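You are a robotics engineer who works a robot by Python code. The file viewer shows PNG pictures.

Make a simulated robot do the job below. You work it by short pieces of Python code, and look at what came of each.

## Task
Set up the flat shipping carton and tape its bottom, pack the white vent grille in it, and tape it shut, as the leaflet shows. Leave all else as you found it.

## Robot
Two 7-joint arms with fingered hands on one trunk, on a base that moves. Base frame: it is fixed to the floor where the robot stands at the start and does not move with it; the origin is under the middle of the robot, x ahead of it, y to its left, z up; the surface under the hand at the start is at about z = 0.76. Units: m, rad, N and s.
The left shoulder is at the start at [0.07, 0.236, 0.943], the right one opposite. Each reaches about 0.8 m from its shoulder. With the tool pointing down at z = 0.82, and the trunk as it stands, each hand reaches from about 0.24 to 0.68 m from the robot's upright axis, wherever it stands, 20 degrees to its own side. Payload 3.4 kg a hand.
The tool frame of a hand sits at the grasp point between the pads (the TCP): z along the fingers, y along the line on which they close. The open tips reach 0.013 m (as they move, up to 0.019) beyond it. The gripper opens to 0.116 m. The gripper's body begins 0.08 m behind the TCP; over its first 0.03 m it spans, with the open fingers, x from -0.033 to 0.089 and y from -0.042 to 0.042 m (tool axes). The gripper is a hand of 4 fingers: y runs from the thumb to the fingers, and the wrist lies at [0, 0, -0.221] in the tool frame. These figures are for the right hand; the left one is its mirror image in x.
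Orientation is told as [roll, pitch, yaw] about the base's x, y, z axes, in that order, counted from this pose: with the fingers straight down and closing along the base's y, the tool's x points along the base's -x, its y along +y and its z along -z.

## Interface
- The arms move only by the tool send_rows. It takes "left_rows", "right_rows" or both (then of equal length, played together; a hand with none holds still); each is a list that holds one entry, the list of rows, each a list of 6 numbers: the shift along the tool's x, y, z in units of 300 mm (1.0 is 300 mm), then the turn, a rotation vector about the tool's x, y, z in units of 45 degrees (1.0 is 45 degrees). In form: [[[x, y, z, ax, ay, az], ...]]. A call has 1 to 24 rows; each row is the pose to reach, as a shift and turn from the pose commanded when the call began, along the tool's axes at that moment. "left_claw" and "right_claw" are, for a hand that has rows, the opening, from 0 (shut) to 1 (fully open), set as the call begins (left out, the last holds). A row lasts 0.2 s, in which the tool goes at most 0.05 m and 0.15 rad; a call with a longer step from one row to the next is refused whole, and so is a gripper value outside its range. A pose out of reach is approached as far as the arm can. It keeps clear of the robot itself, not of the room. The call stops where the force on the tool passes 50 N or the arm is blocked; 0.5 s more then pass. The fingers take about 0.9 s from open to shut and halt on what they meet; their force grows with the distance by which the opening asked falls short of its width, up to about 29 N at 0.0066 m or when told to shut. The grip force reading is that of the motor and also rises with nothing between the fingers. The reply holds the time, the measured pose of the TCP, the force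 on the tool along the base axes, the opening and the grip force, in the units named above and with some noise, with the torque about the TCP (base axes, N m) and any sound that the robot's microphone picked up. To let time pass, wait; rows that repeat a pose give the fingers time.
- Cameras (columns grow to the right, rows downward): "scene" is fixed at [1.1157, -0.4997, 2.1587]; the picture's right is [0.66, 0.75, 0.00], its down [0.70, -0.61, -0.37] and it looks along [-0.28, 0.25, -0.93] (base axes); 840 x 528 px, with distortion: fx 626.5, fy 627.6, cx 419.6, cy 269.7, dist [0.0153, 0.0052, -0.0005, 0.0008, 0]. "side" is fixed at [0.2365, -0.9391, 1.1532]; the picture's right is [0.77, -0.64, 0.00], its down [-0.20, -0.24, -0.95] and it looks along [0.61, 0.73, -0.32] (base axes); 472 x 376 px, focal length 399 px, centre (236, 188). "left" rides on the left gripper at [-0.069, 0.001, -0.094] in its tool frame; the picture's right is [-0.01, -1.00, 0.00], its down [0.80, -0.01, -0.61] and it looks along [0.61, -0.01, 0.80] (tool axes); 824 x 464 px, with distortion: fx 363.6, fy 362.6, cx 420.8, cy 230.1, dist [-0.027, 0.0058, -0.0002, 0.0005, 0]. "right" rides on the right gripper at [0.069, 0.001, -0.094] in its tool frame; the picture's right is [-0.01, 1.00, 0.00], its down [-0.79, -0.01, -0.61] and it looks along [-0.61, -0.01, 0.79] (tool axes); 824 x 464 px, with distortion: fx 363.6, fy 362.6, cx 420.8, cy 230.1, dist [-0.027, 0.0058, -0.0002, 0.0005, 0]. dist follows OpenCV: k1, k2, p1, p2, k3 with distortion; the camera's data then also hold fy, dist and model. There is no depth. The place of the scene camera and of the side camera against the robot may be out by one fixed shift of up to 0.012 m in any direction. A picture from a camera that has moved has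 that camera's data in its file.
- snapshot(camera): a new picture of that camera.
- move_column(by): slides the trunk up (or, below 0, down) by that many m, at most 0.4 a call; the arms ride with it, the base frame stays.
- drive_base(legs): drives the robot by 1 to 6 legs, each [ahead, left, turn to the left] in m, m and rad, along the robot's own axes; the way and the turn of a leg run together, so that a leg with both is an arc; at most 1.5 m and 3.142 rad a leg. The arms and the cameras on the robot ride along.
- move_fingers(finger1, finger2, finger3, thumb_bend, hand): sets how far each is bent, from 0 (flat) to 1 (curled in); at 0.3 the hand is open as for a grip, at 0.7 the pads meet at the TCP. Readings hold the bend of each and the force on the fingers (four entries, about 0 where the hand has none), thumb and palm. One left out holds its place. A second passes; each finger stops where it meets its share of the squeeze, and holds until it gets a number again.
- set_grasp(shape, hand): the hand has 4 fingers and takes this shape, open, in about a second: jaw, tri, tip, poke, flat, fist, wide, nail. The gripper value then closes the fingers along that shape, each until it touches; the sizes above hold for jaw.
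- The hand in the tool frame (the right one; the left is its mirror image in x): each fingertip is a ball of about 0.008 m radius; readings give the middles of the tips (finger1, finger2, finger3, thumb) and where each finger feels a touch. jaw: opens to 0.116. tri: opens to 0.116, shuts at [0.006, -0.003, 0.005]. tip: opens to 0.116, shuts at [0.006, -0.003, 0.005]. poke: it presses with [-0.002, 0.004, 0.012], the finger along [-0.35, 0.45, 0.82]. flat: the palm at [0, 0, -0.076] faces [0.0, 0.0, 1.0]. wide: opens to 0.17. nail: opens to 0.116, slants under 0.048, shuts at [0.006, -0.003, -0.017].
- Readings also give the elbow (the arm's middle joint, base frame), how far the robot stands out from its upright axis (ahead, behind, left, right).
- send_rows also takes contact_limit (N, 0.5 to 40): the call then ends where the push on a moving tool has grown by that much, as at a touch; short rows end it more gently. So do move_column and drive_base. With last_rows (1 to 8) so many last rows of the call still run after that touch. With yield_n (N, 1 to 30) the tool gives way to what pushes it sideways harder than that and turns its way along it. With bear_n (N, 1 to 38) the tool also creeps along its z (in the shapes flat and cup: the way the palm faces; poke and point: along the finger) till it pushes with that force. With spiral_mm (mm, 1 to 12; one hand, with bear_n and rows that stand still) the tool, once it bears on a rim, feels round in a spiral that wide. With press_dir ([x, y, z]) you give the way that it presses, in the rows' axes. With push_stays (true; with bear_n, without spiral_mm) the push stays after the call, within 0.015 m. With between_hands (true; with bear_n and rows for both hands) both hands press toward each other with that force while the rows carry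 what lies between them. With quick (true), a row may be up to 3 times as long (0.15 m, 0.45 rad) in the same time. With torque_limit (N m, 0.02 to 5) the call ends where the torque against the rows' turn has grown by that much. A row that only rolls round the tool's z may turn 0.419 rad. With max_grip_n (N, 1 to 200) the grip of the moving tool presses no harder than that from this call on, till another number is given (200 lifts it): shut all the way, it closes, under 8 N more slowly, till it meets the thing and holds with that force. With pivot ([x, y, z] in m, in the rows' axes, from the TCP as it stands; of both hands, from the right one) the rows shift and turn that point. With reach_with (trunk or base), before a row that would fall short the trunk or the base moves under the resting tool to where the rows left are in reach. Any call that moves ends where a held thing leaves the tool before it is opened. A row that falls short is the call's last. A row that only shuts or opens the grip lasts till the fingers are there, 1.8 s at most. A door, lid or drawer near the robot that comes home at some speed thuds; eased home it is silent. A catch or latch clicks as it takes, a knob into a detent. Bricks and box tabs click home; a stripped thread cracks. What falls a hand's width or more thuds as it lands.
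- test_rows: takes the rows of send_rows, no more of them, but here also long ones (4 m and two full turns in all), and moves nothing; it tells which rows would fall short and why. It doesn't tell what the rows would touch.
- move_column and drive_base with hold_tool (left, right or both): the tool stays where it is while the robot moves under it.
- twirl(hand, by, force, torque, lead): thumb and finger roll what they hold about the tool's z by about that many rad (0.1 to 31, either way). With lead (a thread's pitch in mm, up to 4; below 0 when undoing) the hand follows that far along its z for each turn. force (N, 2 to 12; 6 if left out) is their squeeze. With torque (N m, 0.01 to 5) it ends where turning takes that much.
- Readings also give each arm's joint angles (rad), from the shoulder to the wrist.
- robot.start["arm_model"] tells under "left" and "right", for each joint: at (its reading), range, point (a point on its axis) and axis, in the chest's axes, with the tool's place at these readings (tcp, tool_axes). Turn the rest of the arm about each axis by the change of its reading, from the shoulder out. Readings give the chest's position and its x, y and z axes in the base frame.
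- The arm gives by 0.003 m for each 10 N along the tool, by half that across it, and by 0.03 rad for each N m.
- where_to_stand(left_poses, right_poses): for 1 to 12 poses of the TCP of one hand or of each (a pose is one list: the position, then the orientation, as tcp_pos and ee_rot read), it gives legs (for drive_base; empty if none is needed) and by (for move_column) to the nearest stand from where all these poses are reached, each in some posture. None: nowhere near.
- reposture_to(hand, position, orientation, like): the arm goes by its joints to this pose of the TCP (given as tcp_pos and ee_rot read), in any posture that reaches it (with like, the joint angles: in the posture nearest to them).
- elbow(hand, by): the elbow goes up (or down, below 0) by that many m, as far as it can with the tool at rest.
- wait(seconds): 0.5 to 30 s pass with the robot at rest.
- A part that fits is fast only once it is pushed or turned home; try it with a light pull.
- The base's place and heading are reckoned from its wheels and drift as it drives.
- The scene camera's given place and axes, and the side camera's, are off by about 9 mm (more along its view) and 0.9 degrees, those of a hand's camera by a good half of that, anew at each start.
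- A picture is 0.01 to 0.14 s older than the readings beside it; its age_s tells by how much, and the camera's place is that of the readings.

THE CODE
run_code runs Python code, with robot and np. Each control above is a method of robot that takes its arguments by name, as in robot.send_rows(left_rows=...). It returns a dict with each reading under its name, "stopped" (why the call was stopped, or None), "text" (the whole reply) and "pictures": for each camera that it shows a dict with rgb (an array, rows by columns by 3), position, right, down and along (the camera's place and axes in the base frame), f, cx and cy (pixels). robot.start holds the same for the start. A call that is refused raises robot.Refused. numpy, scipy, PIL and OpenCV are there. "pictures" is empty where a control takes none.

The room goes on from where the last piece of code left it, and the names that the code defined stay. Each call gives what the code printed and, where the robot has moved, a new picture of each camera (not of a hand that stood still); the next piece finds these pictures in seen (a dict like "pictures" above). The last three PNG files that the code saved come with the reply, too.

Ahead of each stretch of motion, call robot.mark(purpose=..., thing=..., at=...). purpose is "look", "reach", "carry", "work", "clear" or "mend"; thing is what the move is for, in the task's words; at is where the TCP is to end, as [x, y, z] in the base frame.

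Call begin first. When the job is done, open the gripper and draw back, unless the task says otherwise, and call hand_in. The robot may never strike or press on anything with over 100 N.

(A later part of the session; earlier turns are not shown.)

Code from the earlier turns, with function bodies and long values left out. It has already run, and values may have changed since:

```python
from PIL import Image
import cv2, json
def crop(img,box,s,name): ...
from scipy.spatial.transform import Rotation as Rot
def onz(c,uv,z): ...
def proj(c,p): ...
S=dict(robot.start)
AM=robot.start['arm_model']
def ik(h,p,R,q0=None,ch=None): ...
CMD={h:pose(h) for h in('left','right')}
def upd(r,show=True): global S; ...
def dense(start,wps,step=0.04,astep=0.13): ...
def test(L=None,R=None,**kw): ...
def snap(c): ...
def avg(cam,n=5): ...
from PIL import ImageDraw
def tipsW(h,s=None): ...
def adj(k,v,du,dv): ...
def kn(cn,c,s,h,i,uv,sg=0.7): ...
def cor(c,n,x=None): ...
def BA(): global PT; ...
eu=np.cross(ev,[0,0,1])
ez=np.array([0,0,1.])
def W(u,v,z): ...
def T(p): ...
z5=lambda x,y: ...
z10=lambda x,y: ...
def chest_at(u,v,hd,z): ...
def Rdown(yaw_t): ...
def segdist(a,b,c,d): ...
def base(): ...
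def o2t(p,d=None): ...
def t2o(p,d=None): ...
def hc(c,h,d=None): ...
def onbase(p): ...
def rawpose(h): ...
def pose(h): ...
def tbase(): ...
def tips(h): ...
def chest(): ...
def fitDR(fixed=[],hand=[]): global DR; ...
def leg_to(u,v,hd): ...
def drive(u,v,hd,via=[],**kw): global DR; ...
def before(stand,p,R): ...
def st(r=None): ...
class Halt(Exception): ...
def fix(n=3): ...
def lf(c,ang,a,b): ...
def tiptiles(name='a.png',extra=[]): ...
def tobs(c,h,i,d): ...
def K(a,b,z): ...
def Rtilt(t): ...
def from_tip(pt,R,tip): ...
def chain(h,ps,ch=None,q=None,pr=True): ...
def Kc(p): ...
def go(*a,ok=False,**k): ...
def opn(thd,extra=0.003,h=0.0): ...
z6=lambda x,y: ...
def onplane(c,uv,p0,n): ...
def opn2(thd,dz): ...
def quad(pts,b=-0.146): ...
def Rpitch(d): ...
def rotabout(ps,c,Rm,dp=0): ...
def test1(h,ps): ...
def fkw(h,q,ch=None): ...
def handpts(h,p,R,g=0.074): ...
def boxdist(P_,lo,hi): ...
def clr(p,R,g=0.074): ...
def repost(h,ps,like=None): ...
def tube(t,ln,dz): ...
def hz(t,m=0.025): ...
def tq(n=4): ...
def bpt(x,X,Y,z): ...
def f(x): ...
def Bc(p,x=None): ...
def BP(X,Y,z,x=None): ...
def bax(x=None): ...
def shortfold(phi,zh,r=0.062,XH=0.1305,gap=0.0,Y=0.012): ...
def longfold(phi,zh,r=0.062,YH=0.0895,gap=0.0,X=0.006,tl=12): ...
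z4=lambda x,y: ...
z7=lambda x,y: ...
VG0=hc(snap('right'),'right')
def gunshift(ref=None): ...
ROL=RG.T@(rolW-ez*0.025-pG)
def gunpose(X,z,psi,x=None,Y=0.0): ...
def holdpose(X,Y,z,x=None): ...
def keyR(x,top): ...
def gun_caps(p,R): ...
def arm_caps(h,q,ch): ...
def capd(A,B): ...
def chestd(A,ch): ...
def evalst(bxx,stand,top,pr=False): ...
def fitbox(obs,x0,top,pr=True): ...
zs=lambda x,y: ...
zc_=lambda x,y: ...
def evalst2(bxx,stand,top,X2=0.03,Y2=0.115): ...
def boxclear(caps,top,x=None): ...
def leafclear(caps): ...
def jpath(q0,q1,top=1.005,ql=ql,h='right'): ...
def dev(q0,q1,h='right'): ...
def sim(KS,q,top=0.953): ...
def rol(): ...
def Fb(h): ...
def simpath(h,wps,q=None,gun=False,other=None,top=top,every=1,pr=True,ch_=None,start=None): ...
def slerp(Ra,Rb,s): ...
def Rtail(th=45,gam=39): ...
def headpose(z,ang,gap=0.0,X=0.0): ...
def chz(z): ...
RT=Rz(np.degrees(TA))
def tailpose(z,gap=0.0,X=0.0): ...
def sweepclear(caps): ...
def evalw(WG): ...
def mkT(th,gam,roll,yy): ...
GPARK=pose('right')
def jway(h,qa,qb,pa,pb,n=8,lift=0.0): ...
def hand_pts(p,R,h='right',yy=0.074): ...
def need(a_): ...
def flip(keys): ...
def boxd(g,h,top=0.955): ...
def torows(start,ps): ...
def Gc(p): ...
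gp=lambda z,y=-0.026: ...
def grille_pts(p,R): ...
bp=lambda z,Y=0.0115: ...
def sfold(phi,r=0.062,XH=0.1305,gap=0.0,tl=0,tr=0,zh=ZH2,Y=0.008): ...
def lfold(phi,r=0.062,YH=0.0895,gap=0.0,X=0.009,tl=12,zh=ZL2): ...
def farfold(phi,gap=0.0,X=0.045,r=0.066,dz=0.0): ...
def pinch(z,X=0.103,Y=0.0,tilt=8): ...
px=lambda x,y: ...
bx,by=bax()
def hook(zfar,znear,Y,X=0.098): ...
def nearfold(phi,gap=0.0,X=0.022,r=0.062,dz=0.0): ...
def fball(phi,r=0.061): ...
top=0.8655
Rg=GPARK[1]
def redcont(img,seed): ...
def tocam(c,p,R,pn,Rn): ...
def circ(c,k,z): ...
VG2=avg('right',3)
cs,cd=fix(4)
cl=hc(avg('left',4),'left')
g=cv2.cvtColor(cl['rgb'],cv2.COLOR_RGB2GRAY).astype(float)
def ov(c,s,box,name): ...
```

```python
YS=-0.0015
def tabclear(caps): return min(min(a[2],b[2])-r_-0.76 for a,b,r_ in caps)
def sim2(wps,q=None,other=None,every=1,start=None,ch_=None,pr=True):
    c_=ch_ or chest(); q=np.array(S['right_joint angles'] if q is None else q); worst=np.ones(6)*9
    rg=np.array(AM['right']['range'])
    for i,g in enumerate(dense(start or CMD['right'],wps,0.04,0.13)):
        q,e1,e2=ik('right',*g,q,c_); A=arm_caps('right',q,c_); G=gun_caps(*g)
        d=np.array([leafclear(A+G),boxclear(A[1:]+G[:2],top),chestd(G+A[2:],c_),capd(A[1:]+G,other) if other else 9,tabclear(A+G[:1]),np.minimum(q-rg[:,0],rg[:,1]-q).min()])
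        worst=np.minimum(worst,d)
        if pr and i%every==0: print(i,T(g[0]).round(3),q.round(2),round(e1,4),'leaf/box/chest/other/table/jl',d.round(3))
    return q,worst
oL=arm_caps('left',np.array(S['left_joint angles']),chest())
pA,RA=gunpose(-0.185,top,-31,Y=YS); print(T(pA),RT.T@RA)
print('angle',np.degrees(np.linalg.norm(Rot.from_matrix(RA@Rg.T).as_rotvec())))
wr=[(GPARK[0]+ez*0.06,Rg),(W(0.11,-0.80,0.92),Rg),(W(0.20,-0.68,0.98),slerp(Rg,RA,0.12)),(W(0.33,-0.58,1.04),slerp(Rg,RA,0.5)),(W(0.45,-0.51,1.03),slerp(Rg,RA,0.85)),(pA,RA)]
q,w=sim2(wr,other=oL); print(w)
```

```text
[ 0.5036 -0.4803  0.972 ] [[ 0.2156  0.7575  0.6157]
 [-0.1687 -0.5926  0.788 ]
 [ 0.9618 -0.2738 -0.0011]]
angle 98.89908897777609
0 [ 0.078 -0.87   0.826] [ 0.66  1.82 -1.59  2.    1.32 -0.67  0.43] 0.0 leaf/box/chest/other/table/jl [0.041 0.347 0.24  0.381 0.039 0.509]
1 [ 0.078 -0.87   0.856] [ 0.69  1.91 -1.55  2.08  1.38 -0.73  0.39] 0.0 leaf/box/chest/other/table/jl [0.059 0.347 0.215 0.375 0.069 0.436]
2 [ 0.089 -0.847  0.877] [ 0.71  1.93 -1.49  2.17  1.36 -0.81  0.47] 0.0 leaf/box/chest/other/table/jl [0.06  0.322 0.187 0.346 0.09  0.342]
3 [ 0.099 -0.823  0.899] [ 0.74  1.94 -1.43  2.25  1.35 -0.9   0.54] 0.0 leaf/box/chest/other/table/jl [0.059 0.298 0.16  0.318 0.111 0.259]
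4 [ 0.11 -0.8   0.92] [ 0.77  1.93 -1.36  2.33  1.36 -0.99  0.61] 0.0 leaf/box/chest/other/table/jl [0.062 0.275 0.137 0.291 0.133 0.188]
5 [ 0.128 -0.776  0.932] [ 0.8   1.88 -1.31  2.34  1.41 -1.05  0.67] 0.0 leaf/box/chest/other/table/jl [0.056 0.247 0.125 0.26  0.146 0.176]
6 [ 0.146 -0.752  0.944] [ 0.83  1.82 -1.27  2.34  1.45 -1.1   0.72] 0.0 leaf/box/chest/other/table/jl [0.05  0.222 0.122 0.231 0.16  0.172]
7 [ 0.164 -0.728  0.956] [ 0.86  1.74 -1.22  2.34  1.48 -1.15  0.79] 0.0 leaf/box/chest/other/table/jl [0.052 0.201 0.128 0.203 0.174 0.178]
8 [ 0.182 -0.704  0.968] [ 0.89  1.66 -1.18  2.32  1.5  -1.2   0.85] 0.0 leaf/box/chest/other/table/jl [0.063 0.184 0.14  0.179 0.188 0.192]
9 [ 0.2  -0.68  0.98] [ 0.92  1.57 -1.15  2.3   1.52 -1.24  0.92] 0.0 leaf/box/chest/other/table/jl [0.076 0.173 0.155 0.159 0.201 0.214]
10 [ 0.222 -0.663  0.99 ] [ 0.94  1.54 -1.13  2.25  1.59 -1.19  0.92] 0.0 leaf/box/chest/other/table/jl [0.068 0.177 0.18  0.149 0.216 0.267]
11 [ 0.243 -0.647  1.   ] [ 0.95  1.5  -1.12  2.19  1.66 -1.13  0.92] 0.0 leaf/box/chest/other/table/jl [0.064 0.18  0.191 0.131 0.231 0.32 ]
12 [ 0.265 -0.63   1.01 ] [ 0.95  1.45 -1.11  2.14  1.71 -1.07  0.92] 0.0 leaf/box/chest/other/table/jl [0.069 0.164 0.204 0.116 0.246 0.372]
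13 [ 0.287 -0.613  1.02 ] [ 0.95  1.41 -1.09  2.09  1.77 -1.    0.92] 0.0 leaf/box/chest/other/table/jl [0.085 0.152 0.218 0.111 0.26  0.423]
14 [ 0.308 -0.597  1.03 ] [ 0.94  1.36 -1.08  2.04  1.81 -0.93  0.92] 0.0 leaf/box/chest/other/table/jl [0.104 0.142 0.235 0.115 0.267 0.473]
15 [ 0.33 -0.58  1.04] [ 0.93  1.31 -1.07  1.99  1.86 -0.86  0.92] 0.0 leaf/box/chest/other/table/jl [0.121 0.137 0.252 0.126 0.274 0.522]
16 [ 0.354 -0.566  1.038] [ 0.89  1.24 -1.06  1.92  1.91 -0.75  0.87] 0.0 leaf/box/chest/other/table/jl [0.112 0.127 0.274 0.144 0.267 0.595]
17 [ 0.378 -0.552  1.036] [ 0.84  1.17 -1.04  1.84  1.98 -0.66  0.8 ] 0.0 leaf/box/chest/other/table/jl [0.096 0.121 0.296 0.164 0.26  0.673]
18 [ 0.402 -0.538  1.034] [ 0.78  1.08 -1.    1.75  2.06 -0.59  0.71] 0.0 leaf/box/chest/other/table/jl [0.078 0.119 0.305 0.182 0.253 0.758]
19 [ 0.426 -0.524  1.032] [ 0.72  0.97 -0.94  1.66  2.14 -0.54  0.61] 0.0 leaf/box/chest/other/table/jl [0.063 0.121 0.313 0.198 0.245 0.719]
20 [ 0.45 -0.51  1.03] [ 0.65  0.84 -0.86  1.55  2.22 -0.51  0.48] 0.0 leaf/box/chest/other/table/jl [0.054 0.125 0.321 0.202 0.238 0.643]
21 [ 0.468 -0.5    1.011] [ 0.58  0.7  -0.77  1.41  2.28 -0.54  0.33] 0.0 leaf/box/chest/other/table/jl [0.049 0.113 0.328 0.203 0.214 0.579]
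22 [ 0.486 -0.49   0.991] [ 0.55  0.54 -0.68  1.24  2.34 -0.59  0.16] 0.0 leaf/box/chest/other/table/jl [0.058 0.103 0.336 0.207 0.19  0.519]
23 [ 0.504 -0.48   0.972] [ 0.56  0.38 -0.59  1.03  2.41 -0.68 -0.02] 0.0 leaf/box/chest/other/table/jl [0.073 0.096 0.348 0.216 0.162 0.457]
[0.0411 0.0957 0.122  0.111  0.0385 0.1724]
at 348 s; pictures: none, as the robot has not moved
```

```python
G_=lambda X,dz,psi:gunpose(X,top+dz,psi,Y=YS)
run1=[G_(-0.172,-0.035,-35),G_(-0.156,-0.047,-35),G_(-0.141,-0.047,-35),G_(-0.141,-0.006,-33),G_(-0.129,0.009,-30),G_(-0.05,0.009,-15)]
q1,w=sim2(run1,q=q,other=oL,start=(pA,RA)); print(w)
ql=np.array(S['left_joint angles'])
ql2,e,_=ik('left',*holdpose(0.03,0.114,top+0.009),ql,chest()); print('left hop',ql2.round(2),e)
oL2=arm_caps('left',ql2,chest())
run2=[G_(-0.036,0.009,0),G_(-0.018,0.009,15),G_(0.005,0.009,27),G_(0.05,0.009,38),G_(0.122,0.008,47),G_(0.14,-0.002,54),G_(0.14,-0.05,60),G_(0.141,-0.05,45),G_(0.15,-0.054,36),G_(0.165,-0.06,33),G_(0.19,-0.055,30),G_(0.205,-0.02,22)]
q2,w=sim2(run2,q=q1,other=oL2,start=run1[-1]); print(w)
```

```text
0 [ 0.501 -0.479  0.952] [ 0.55  0.34 -0.58  0.95  2.42 -0.72 -0.06] 0.0 leaf/box/chest/other/table/jl [0.074 0.081 0.349 0.215 0.142 0.438]
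1 [ 0.499 -0.477  0.932] [ 0.56  0.3  -0.57  0.85  2.44 -0.76 -0.1 ] 0.0 leaf/box/chest/other/table/jl [0.077 0.067 0.352 0.214 0.122 0.419]
2 [ 0.487 -0.467  0.92 ] [ 0.51  0.29 -0.56  0.88  2.45 -0.75 -0.13] 0.0 leaf/box/chest/other/table/jl [0.086 0.047 0.341 0.201 0.11  0.417]
3 [ 0.475 -0.458  0.92 ] [ 0.46  0.3  -0.57  0.97  2.44 -0.7  -0.11] 0.0 leaf/box/chest/other/table/jl [0.093 0.035 0.328 0.186 0.11  0.422]
4 [ 0.473 -0.457  0.942] [ 0.45  0.36 -0.59  1.1   2.42 -0.63 -0.05] 0.0 leaf/box/chest/other/table/jl [0.09  0.047 0.32  0.182 0.132 0.44 ]
5 [ 0.472 -0.455  0.964] [ 0.44  0.41 -0.62  1.2   2.41 -0.57  0.01] 0.0 leaf/box/chest/other/table/jl [0.09  0.062 0.313 0.176 0.154 0.457]
6 [ 0.458 -0.445  0.982] [ 0.41  0.46 -0.64  1.35  2.37 -0.48  0.04] 0.0 leaf/box/chest/other/table/jl [0.099 0.068 0.294 0.16  0.172 0.489]
7 [ 0.429 -0.422  0.986] [ 0.34  0.48 -0.67  1.5   2.32 -0.38 -0.01] 0.0 leaf/box/chest/other/table/jl [0.121 0.06  0.262 0.127 0.176 0.542]
8 [ 0.401 -0.4    0.99 ] [ 0.28  0.5  -0.71  1.63  2.26 -0.28 -0.05] 0.0 leaf/box/chest/other/table/jl [0.145 0.062 0.23  0.09  0.18  0.602]
9 [ 0.372 -0.378  0.994] [ 0.24  0.52 -0.76  1.74  2.2  -0.18 -0.09] 0.0 leaf/box/chest/other/table/jl [0.169 0.066 0.2   0.042 0.184 0.666]
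[0.0738 0.0347 0.2001 0.0425 0.1104 0.417 ]
left hop [ 1.06  0.64 -1.36  1.46  1.18 -1.43 -1.42] 4.37579720727802e-06
0 [ 0.36  -0.368  0.995] [ 0.23  0.52 -0.79  1.78  2.15 -0.14 -0.14] 0.0 leaf/box/chest/other/table/jl [0.179 0.068 0.188 0.044 0.186 0.717]
1 [ 0.348 -0.359  0.997] [ 0.22  0.53 -0.82  1.81  2.09 -0.09 -0.18] 0.0 leaf/box/chest/other/table/jl [0.186 0.069 0.176 0.034 0.187 0.699]
2 [ 0.336 -0.349  0.998] [ 0.22  0.54 -0.87  1.85  2.05 -0.04 -0.22] 0.0 leaf/box/chest/other/table/jl [0.193 0.071 0.163 0.026 0.188 0.665]
3 [ 0.323 -0.339  0.997] [ 0.22  0.54 -0.91  1.87  2.    0.01 -0.27] 0.0 leaf/box/chest/other/table/jl [0.2   0.069 0.151 0.019 0.187 0.64 ]
4 [ 0.31  -0.329  0.995] [ 0.23  0.55 -0.97  1.9   1.96  0.07 -0.33] 0.0 leaf/box/chest/other/table/jl [0.206 0.068 0.138 0.013 0.183 0.618]
5 [ 0.297 -0.318  0.994] [ 0.25  0.55 -1.04  1.91  1.94  0.14 -0.41] 0.0 leaf/box/chest/other/table/jl [0.21  0.066 0.126 0.01  0.178 0.599]
6 [ 0.278 -0.304  0.989] [ 0.25  0.54 -1.11  1.93  1.92  0.2  -0.51] 0.0 leaf/box/chest/other/table/jl [0.217 0.062 0.109 0.008 0.169 0.588]
7 [ 0.26  -0.289  0.984] [ 0.25  0.52 -1.18  1.93  1.9   0.27 -0.63] 0.0 leaf/box/chest/other/table/jl [0.222 0.056 0.094 0.008 0.161 0.583]
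8 [ 0.234 -0.269  0.978] [ 0.24  0.48 -1.25  1.93  1.87  0.34 -0.75] 0.0 leaf/box/chest/other/table/jl [0.226 0.046 0.073 0.01  0.152 0.587]
9 [ 0.208 -0.249  0.971] [ 0.21  0.43 -1.31  1.91  1.83  0.4  -0.87] 0.0 leaf/box/chest/other/table/jl [0.233 0.04  0.056 0.018 0.142 0.605]
10 [ 0.186 -0.232  0.967] [ 0.18  0.38 -1.35  1.88  1.79  0.44 -0.94] 0.0 leaf/box/chest/other/table/jl [0.24  0.042 0.044 0.029 0.136 0.628]
11 [ 0.163 -0.214  0.962] [ 0.15  0.33 -1.4   1.85  1.75  0.48 -1.  ] 0.0 leaf/box/chest/other/table/jl [0.248 0.048 0.038 0.043 0.13  0.662]
12 [ 0.141 -0.196  0.957] [ 0.12  0.27 -1.44  1.81  1.7   0.53 -1.06] 0.0 leaf/box/chest/other/table/jl [0.258 0.06  0.037 0.06  0.124 0.673]
13 [ 0.119 -0.179  0.935] [ 0.11  0.21 -1.51  1.69  1.58  0.59 -1.07] 0.0 leaf/box/chest/other/table/jl [0.267 0.067 0.058 0.077 0.1   0.61 ]
14 [ 0.116 -0.177  0.906] [ 0.14  0.18 -1.56  1.57  1.48  0.64 -0.96] 0.0 leaf/box/chest/other/table/jl [0.265 0.057 0.088 0.088 0.07  0.58 ]
15 [ 0.113 -0.175  0.877] [ 0.17  0.14 -1.61  1.43  1.39  0.7  -0.87] 0.0 leaf/box/chest/other/table/jl [0.267 0.054 0.117 0.101 0.04  0.538]
16 [ 0.118 -0.179  0.885] [ 0.17  0.16 -1.59  1.48  1.42  0.68 -0.82] 0.0 leaf/box/chest/other/table/jl [0.262 0.049 0.109 0.101 0.05  0.562]
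17 [ 0.123 -0.183  0.894] [ 0.18  0.18 -1.58  1.53  1.45  0.66 -0.76] 0.0 leaf/box/chest/other/table/jl [0.259 0.045 0.098 0.101 0.06  0.585]
18 [ 0.128 -0.186  0.902] [ 0.18  0.21 -1.57  1.57  1.49  0.64 -0.71] 0.0 leaf/box/chest/other/table/jl [0.256 0.041 0.085 0.102 0.07  0.607]
19 [ 0.13  -0.188  0.907] [ 0.18  0.22 -1.56  1.6   1.5   0.63 -0.66] 0.0 leaf/box/chest/other/table/jl [0.254 0.04  0.076 0.099 0.077 0.617]
20 [ 0.132 -0.19   0.911] [ 0.18  0.23 -1.55  1.62  1.52  0.62 -0.6 ] 0.0 leaf/box/chest/other/table/jl [0.253 0.04  0.069 0.096 0.083 0.627]
21 [ 0.125 -0.184  0.909] [ 0.17  0.2  -1.56  1.6   1.51  0.64 -0.55] 0.0 leaf/box/chest/other/table/jl [0.257 0.047 0.067 0.103 0.082 0.606]
22 [ 0.109 -0.172  0.917] [ 0.14  0.17 -1.57  1.6   1.53  0.65 -0.56] 0.0 leaf/box/chest/other/table/jl [0.267 0.069 0.054 0.115 0.092 0.573]
23 [ 0.11  -0.172  0.938] [ 0.12  0.19 -1.54  1.69  1.61  0.62 -0.61] 0.0 leaf/box/chest/other/table/jl [0.268 0.078 0.031 0.103 0.116 0.589]
24 [ 0.11  -0.172  0.96 ] [ 0.11  0.2  -1.52  1.77  1.7   0.61 -0.66] 0.0 leaf/box/chest/other/table/jl [0.269 0.09  0.011 0.071 0.14  0.598]
[0.1789 0.0397 0.0108 0.0077 0.0401 0.5378]
at 348 s; pictures: none, as the robot has not moved
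```

```python
wr1=[(GPARK[0]+ez*0.015,Rg,1),(GPARK[0]+ez*0.06,Rg),(W(0.11,-0.80,0.92),Rg),(W(0.20,-0.68,0.98),slerp(Rg,RA,0.12)),(W(0.33,-0.575,1.04),slerp(Rg,RA,0.5))]
t=test(R=wr1)
if 'every row' in t['text']:
    robot.mark(purpose="carry",thing="tape gun",at=[float(x) for x in t2o(pA)])
    r=go(R=wr1)
    gunshift(VG2)
    print('elbow',T(o2t(np.array(S['right_elbow']))), 'leaf',leafclear(arm_caps('right',np.array(S['right_joint angles']),chest())))
    wr2=[(W(0.44,-0.50,1.03),slerp(Rg,RA,0.85)),(pA,RA)]
    q,w=sim2(wr2,other=oL)
```

```text
every row is in reach
right fingertips at the last pose, as now bent (base frame): [[0.941, -0.05, 1.05], [0.935, -0.076, 1.022], [0.825, -0.052, 1.025], [0.831, -0.025, 1.053]]
t 352.2 stopped: None chest z 1.2591
  left T [ 0.2435 -0.266   0.8782] z [-0. -0. -1.] y [-0.62 -0.79  0.  ] F [0.4 0.2 7.5] Tq [ 0.02 -0.08  0.  ] gap 0.062 gf 0.1 ff [2.0, 1.2, 4.3, 0.1, 0.1, 0.0] q [ 0.98  0.73 -1.43  1.96  1.07 -1.49 -1.02]
  right T [ 0.3309 -0.574   1.0409] z [ 0.29  0.65 -0.7 ] y [ 0.9  -0.43 -0.03] F [-0.3  0.1 -4.4] Tq [-0.08 -0.02  0.  ] gap 0.1037 gf 28.8 ff [37.2, 37.9, 37.9, 0.0, 36.8, 0.1] q [ 0.95  1.31 -1.08  2.01  1.85 -0.86  0.94]
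  >> left_touch: [[-0.0185, 0.0441, 0.0124], [0.0203, 0.0444, 0.013], [0.019, -0.0429, 0.0121], -]
  >> right_touch: [[0.0169, 0.0491, -0.0159], [-0.0181, 0.0489, -0.0154], [-0.017, -0.0509, -0.0167], [0.0181, -0.0516, -0.0174]]
  >> right joints allow a turn about the tool's z of: [2.094, -3.84]
  >> stops so far: 1, the hardest at 54 N
gun shift px [(0, -2, 0.8), (0, 1, 0.96)]
elbow [ 0.005  -0.8804  1.2113] leaf 0.12680317910111072
0 [ 0.352 -0.56   1.038] [ 0.91  1.24 -1.08  1.93  1.89 -0.74  0.89] 0.0 leaf/box/chest/other/table/jl [0.116 0.125 0.272 0.138 0.267 0.578]
1 [ 0.374 -0.545  1.036] [ 0.85  1.17 -1.06  1.87  1.96 -0.64  0.83] 0.0 leaf/box/chest/other/table/jl [0.101 0.118 0.29  0.156 0.26  0.647]
2 [ 0.396 -0.53   1.034] [ 0.79  1.09 -1.02  1.79  2.04 -0.56  0.75] 0.0 leaf/box/chest/other/table/jl [0.084 0.115 0.296 0.172 0.253 0.723]
3 [ 0.418 -0.515  1.032] [ 0.72  0.98 -0.96  1.71  2.12 -0.5   0.64] 0.0 leaf/box/chest/other/table/jl [0.071 0.116 0.302 0.186 0.245 0.744]
4 [ 0.44 -0.5   1.03] [ 0.64  0.86 -0.87  1.61  2.2  -0.47  0.52] 0.0 leaf/box/chest/other/table/jl [0.063 0.118 0.308 0.188 0.238 0.667]
5 [ 0.461 -0.493  1.011] [ 0.57  0.71 -0.77  1.45  2.27 -0.51  0.34] 0.0 leaf/box/chest/other/table/jl [0.055 0.108 0.319 0.194 0.214 0.595]
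6 [ 0.482 -0.487  0.991] [ 0.54  0.54 -0.68  1.26  2.33 -0.58  0.17] 0.0 leaf/box/chest/other/table/jl [0.061 0.1   0.332 0.203 0.19  0.53 ]
7 [ 0.504 -0.48   0.972] [ 0.55  0.38 -0.59  1.03  2.4  -0.68 -0.02] 0.0 leaf/box/chest/other/table/jl [0.073 0.096 0.348 0.216 0.162 0.464]
at 352 s; pictures: scene, right, side
```

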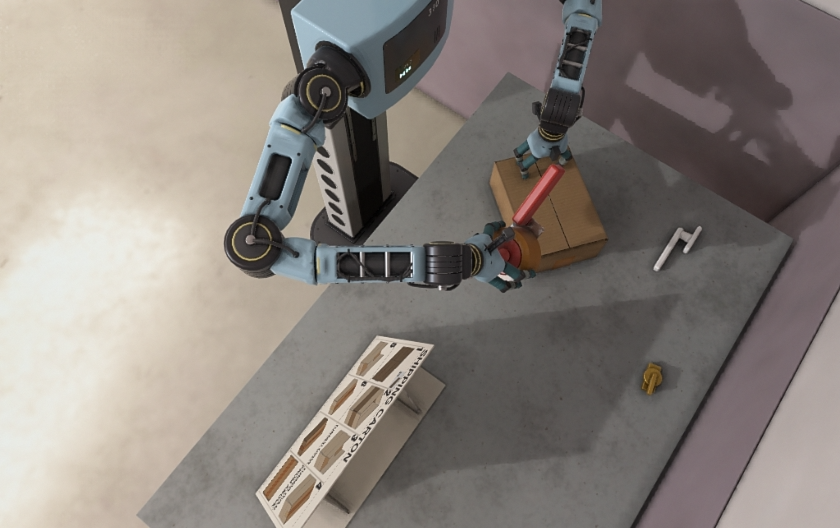

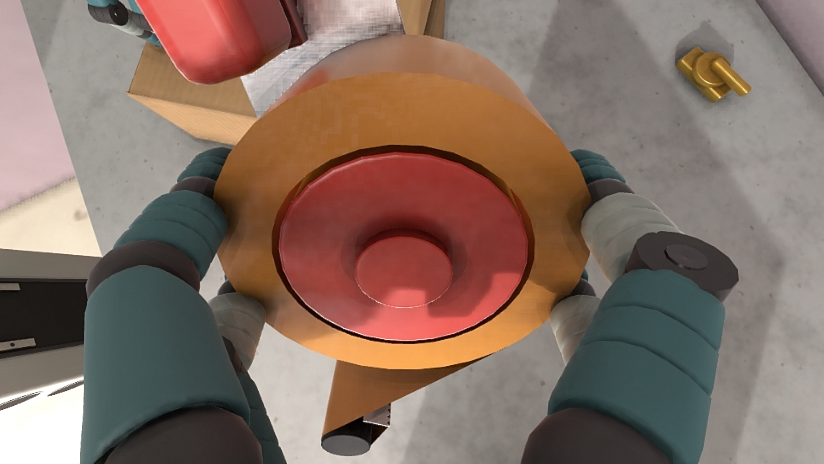

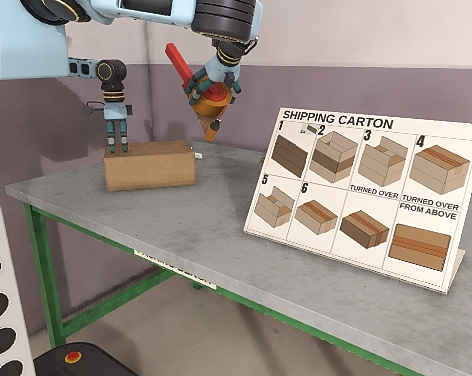

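```python
wr2=[(W(0.44,-0.50,1.03),slerp(Rg,RA,0.85)),G_(-0.180,0,-31),G_(-0.168,-0.035,-35),G_(-0.156,-0.047,-35)]
t=test(R=wr2)
if 'every row' in t['text']:
    r=go(R=wr2)
    print(rol(),Fb('right'),Fb('left'))
    gunshift(VG2)
    cs,cd=fix(3)
    ov(cs,5,(475,130,675,330),'a.png'); ov(cd,6,(90,70,250,205),'b.png')
```

```text
every row is in reach
right fingertips at the last pose, as now bent (base frame): [[1.064, 0.069, 0.921], [1.053, 0.075, 0.886], [0.957, 0.118, 0.923], [0.968, 0.113, 0.96]]
t 355.8 stopped: None chest z 1.2573
  left T [ 0.244  -0.2661  0.8777] z [-0.  0. -1.] y [-0.62 -0.78  0.  ] F [ 1.1 -0.7  8. ] Tq [-0.08 -0.05 -0.08] gap 0.0636 gf 0.0 ff [0.3, 3.8, 1.3, 0.0, 2.7, 0.0] q [ 0.98  0.73 -1.43  1.96  1.07 -1.5  -1.02]
  right T [ 0.486  -0.4661  0.9224] z [0.62 0.79 0.  ] y [ 0.74 -0.58 -0.34] F [ 0.6  0.2 -3.5] Tq [-0.06  0.02 -0.03] gap 0.1029 gf 28.5 ff [35.6, 36.3, 36.2, 0.1, 34.4, 0.1] q [ 0.49  0.3  -0.54  0.93  2.41 -0.74 -0.1 ]
  >> left_touch: [-, [0.0196, 0.0432, 0.0132], [0.0208, -0.0449, 0.0129], [-0.0171, -0.0439, 0.0134]]
  >> right_touch: [[0.017, 0.0493, -0.0148], [-0.0177, 0.0494, -0.015], [-0.0171, -0.0506, -0.0168], [0.0182, -0.051, -0.0187]]
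  >> right joints allow a turn about the tool's z of: [3.142, -2.967]
  >> stops so far: 1, the hardest at 54 N
[ -0.1554  -0.001   -0.045  -34.8665] [-0.3  0.5 -3.5] [-1.3  0.1  8. ]
gun shift px [(1, -3, 0.29), (0, 2, 0.68)]
at 356 s; pictures: scene, right, side, a.png, b.png
```

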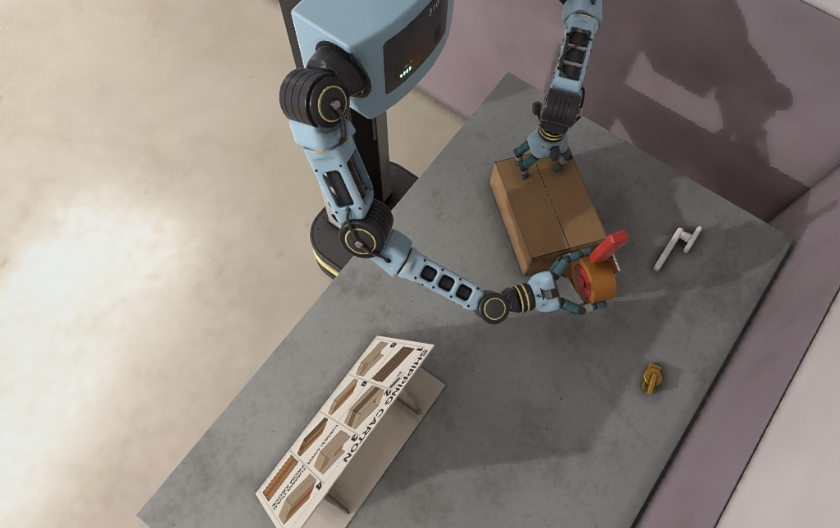

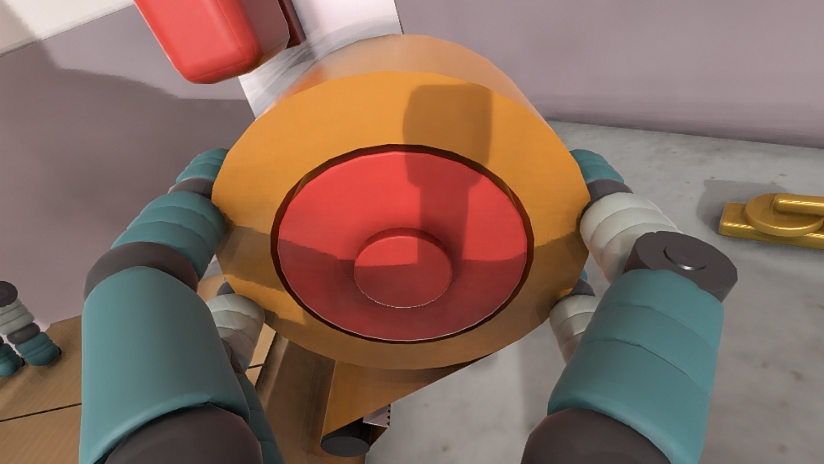

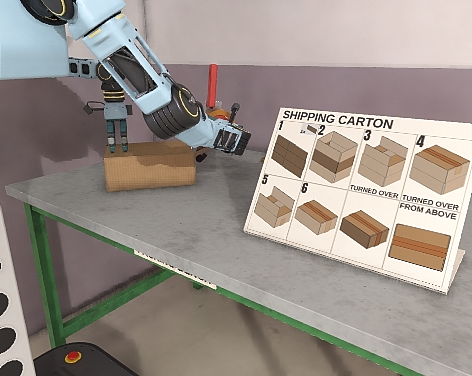

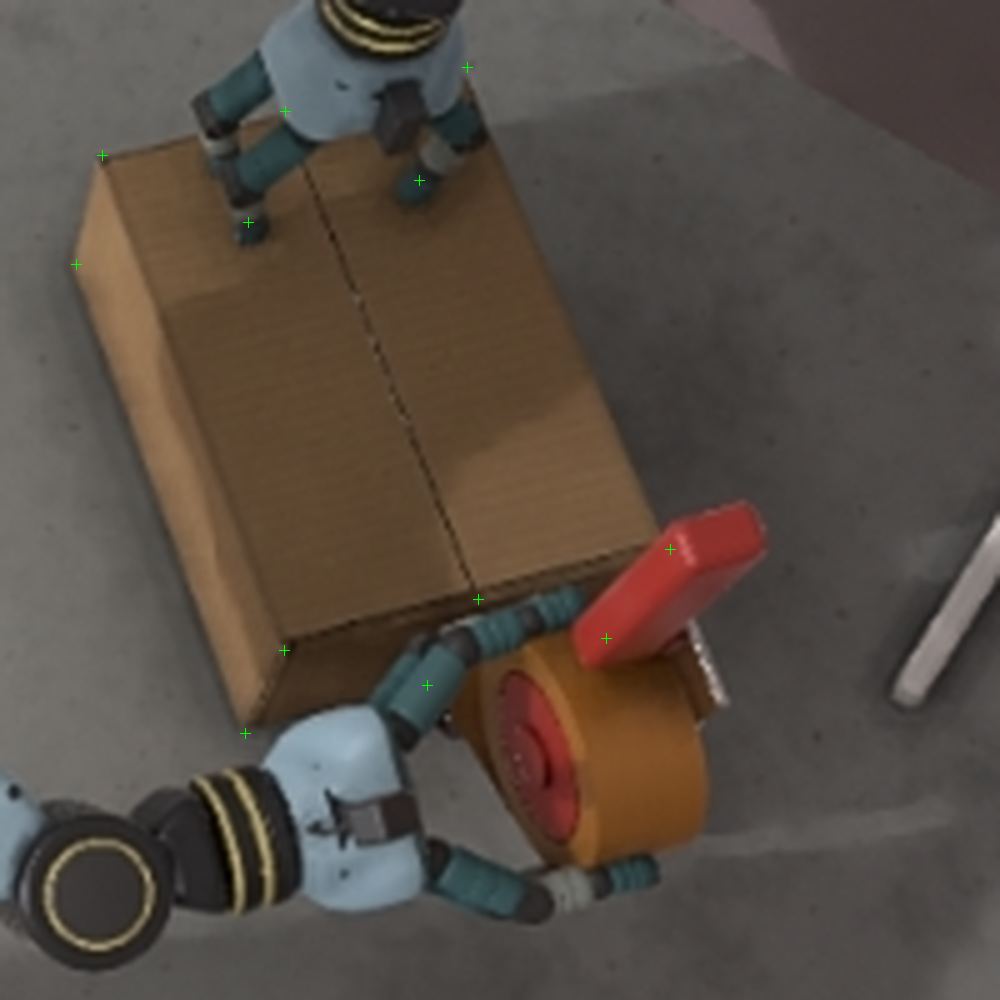

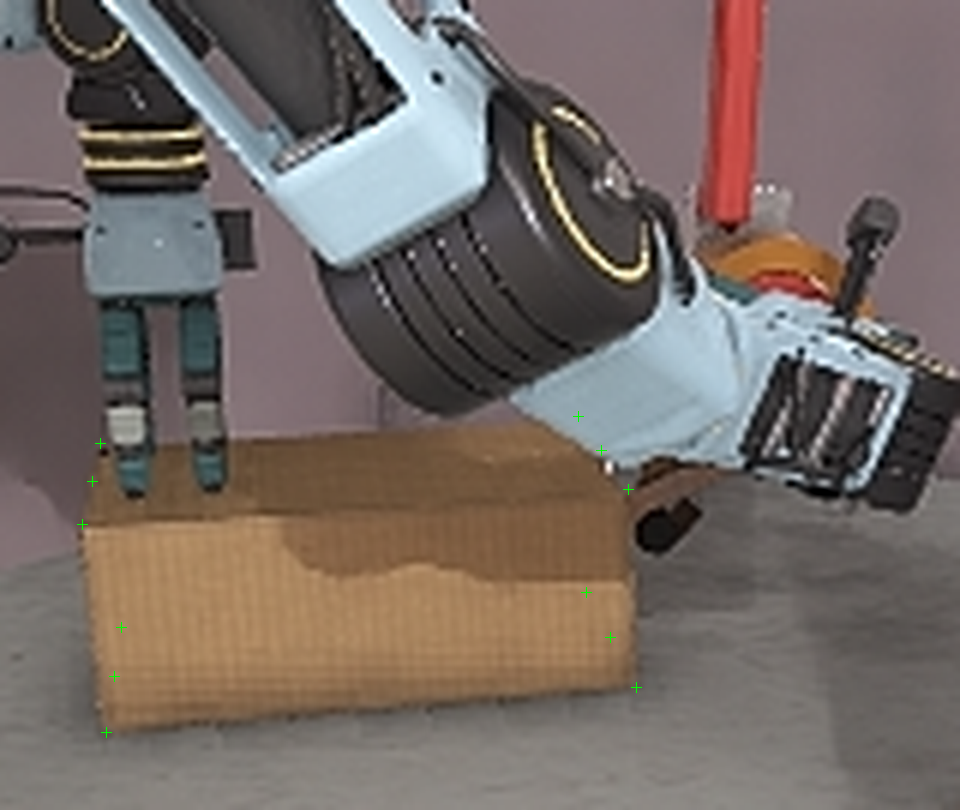

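```python
cr=hc(avg('right',4),'right')
g=cv2.cvtColor(cr['rgb'],cv2.COLOR_RGB2GRAY).astype(float)
for u in(5,25,45,65,78):
    col=g[395:432,u-1:u+2].mean(1); w=np.clip(np.median(col)-col-10,0,None); v=395+(w*np.arange(37)).sum()/w.sum(); print(u,round(v,1),Bc(onz(cr,(u,v),top)).round(4),Bc(onz(cr,(u,v),top+0.002)).round(4))
im=Image.fromarray(np.clip((cr['rgb']/255.)**0.7*255,0,255).astype(np.uint8)); box=(180,300,440,464); s=5
im=im.crop(box).resize((260*s,164*s),Image.LANCZOS); d=ImageDraw.Draw(im)
for pt in [BP(-0.1315,Y,top) for Y in(-0.025,0,0.025)]+[BP(-0.1315,Y,0.823) for Y in(-0.025,0,0.025)]+[BP(-0.1315,0.0925,z) for z in(top,0.82,0.76)]+[pose('right')[0]+pose('right')[1]@ROL+by*k for k in(-0.025,0,0.025)]:
    u,v=proj(cr,pt); u=(u+.5-box[0])*s; v=(v+.5-box[1])*s; d.line([u-6,v,u+6,v],fill=(0,255,0)); d.line([u,v-6,u,v+6],fill=(0,255,0))
im.save('a.png')
```

```text
5 419.6 [ 0.0632 -0.002   0.8655] [ 0.0581 -0.0037  0.8675]
25 415.3 [ 0.0452 -0.0021  0.8655] [ 0.0404 -0.0038  0.8675]
45 411.0 [ 0.0279 -0.0021  0.8655] [ 0.0234 -0.0038  0.8675]
65 406.6 [ 0.0113 -0.0021  0.8655] [ 0.007  -0.0037  0.8675]
78 403.8 [ 0.0007 -0.0021  0.8655] [-0.0034 -0.0038  0.8675]
at 356 s; pictures: a.png
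```

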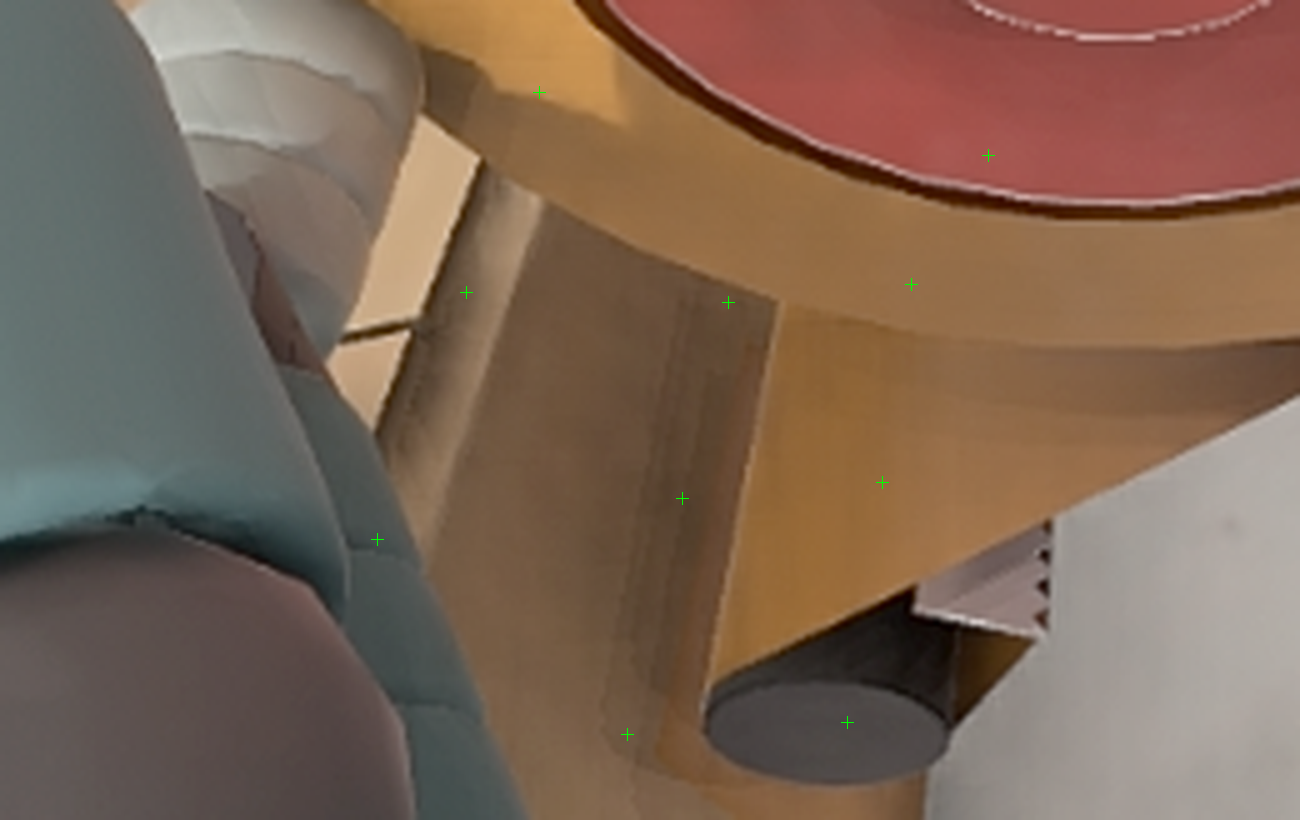

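```python
robot.mark(purpose="work",thing="tape on the top of the carton",at=[float(x) for x in t2o(G_(0.14,-0.05,60)[0])])
Lh=(CMD['left'][0]-ez*0.001,CMD['left'][1]); print(Bc(Lh[0]))
r=go(R=[G_(-0.148,-0.048,-35)+(1,),G_(-0.1445,-0.048,-35)+(1,),G_(-0.142,-0.048,-35)+(1,)],L=[Lh+(3,)])
print(rol(),Fb('right'),Fb('left'))
```

```text
[ 0.09  -0.     0.874]
t 356.8 stopped: None chest z 1.2574
  left T [ 0.2442 -0.2658  0.8774] z [-0.  0. -1.] y [-0.62 -0.78  0.  ] F [0.4 1.  9.1] Tq [ 0.04 -0.02 -0.05] gap 0.0632 gf 0.2 ff [1.0, 2.8, 1.5, 0.1, 3.3, 0.0] q [ 0.98  0.73 -1.43  1.96  1.07 -1.49 -1.02]
  right T [ 0.4788 -0.4593  0.9201] z [0.62 0.78 0.  ] y [ 0.74 -0.59 -0.33] F [ 3.9 -2.4 -3.6] Tq [-0.24 -0.31 -0.09] gap 0.1029 gf 28.5 ff [36.7, 37.3, 35.3, 0.0, 33.8, 0.0] q [ 0.44  0.3  -0.54  1.    2.4  -0.7  -0.1 ]
  >> left_touch: [[-0.0171, 0.044, 0.0127], [0.0199, 0.0443, 0.0125], [0.0195, -0.0436, 0.0126], [-0.0177, -0.0431, 0.0119]]
  >> right_touch: [[0.0167, 0.0482, -0.0141], [-0.0179, 0.0492, -0.0147], [-0.0168, -0.0504, -0.0179], [0.0181, -0.0507, -0.0172]]
  >> left joints allow a turn about the tool's z of: [2.094, -4.712]
  >> right joints allow a turn about the tool's z of: [3.316, -2.967]
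  >> heard: rip
  >> stops so far: 1, the hardest at 54 N
[ -0.1465   0.0001  -0.048  -34.2929] [-4.6  0.5 -3.6] [0.4 1.  9.1]
at 357 s; pictures: scene, right, side
```

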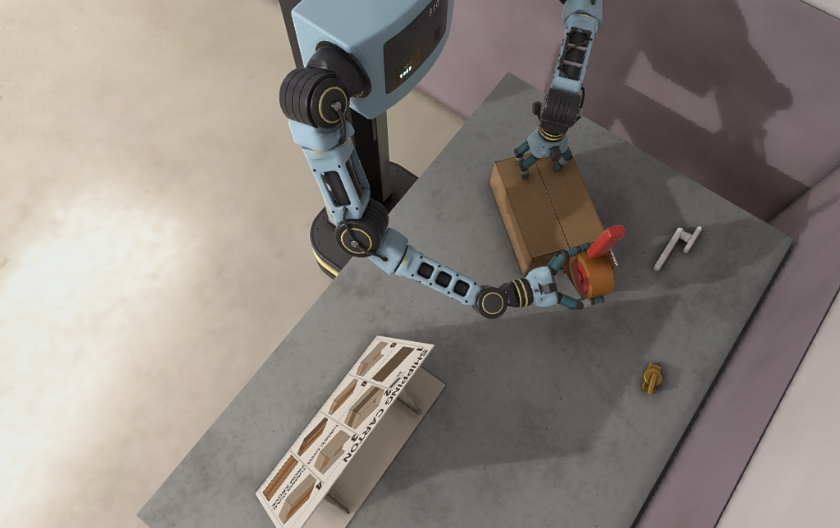

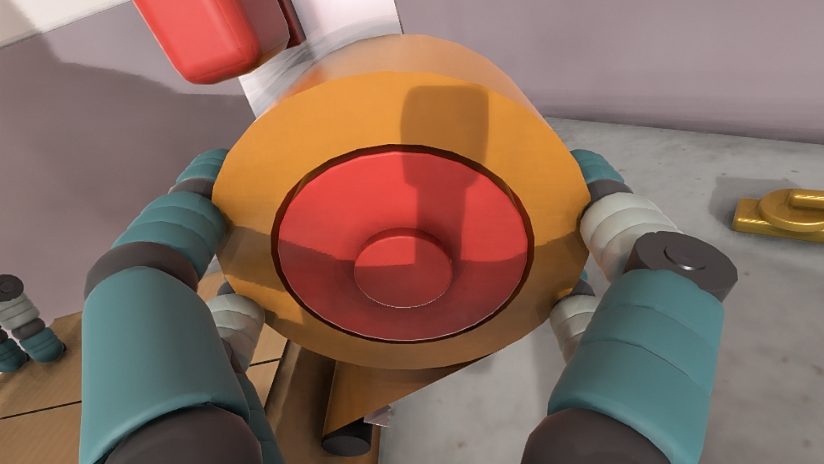

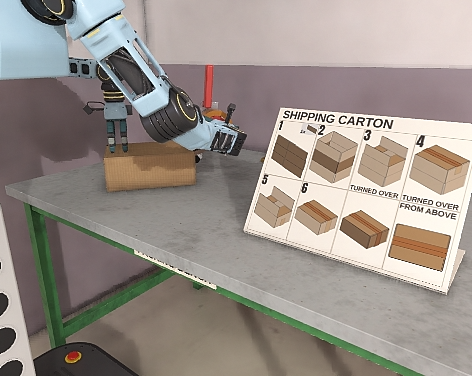

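```python
w=[G_(-0.1422,-0.027,-34)+(2,),G_(-0.1422,-0.006,-33)+(2,)]
for k,a in enumerate((10,35,62,90)):
    a=np.radians(a); w.append(G_(-0.1305-0.0118*np.cos(a),-0.002+0.0112*np.sin(a),-32.5+k*0.8)+(1,))
w+=[G_(-0.118,0.009,-29)+(1,),G_(-0.10,0.009,-26)+(1,)]
r=go(R=w)
print(rol(),Fb('right'),Fb('left'),Bc(pose('left')[0]))
```

```text
t 359.3 stopped: None chest z 1.2581
  left T [ 0.2436 -0.2662  0.8774] z [-0. -0. -1.] y [-0.62 -0.78  0.  ] F [-0.  -1.3  9. ] Tq [-0.02 -0.01  0.01] gap 0.0622 gf 0.0 ff [0.4, 3.7, 0.5, 0.0, 4.0, 0.0] q [ 0.98  0.73 -1.43  1.96  1.07 -1.49 -1.01]
  right T [ 0.4306 -0.4225  0.9872] z [0.61 0.79 0.  ] y [ 0.78 -0.6  -0.19] F [-0.7  0.4 -3.3] Tq [-0.07 -0.06  0.02] gap 0.104 gf 29.3 ff [36.9, 36.0, 37.8, 0.0, 34.9, 0.0] q [ 0.31  0.47 -0.62  1.52  2.25 -0.4   0.07]
  >> left_touch: [-, [0.0186, 0.0429, 0.0136], [0.019, -0.0427, 0.0128], [-0.0177, -0.0432, 0.0127]]
  >> right_touch: [[0.0173, 0.0485, -0.0147], [-0.0175, 0.0477, -0.0145], [-0.017, -0.0508, -0.0176], [0.0183, -0.052, -0.0175]]
  >> right joints allow a turn about the tool's z of: [3.316, -3.316]
  >> stops so far: 1, the hardest at 54 N
[ -0.101   -0.0009   0.0104 -26.2146] [ 0.8 -0.1 -3.3] [-0.8 -1.1  9. ] [ 0.0888 -0.0004  0.8774]
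at 359 s; pictures: scene, right, side
```

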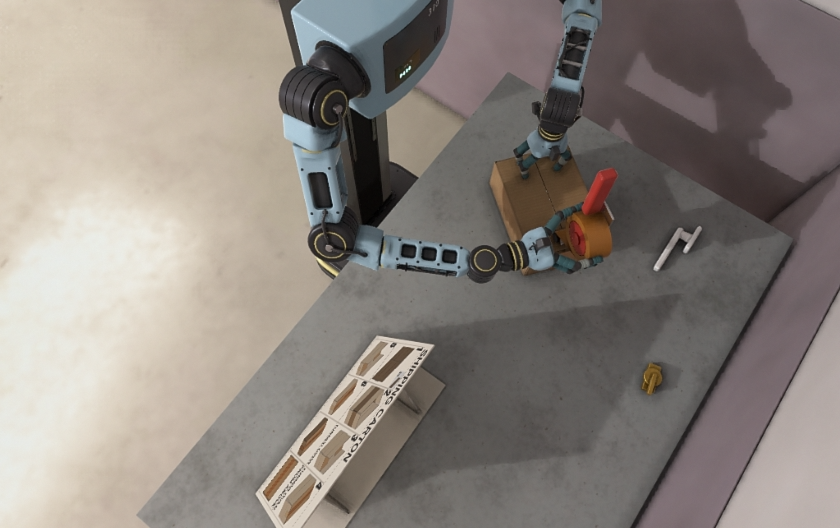

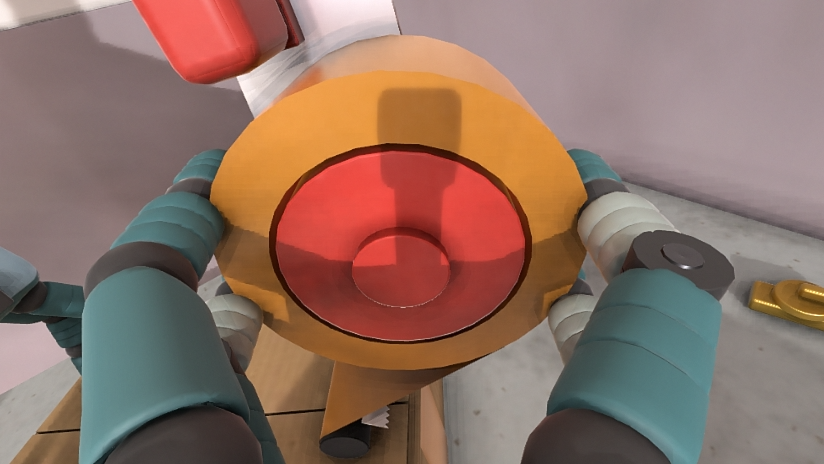

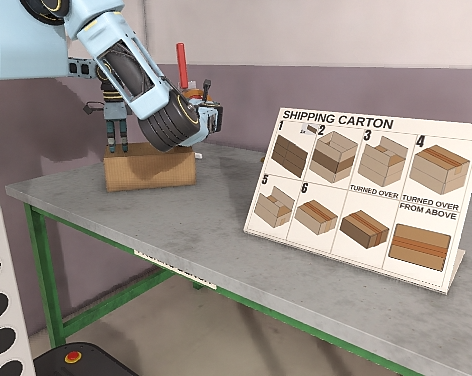

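```python
cr=hc(avg('right',5),'right'); cs,cd=fix(4)
crop(np.clip((cr['rgb']/255.)**0.7*255,0,255).astype(np.uint8),(250,340,490,464),5.5,'a.png')
crop(cs['rgb'],(510,190,630,300),8,'b.png')
cl=avg('left',4); crop(cl['rgb'],(300,330,540,464),5,'c.png')
```

```text
at 359 s; pictures: a.png, b.png, c.png
```

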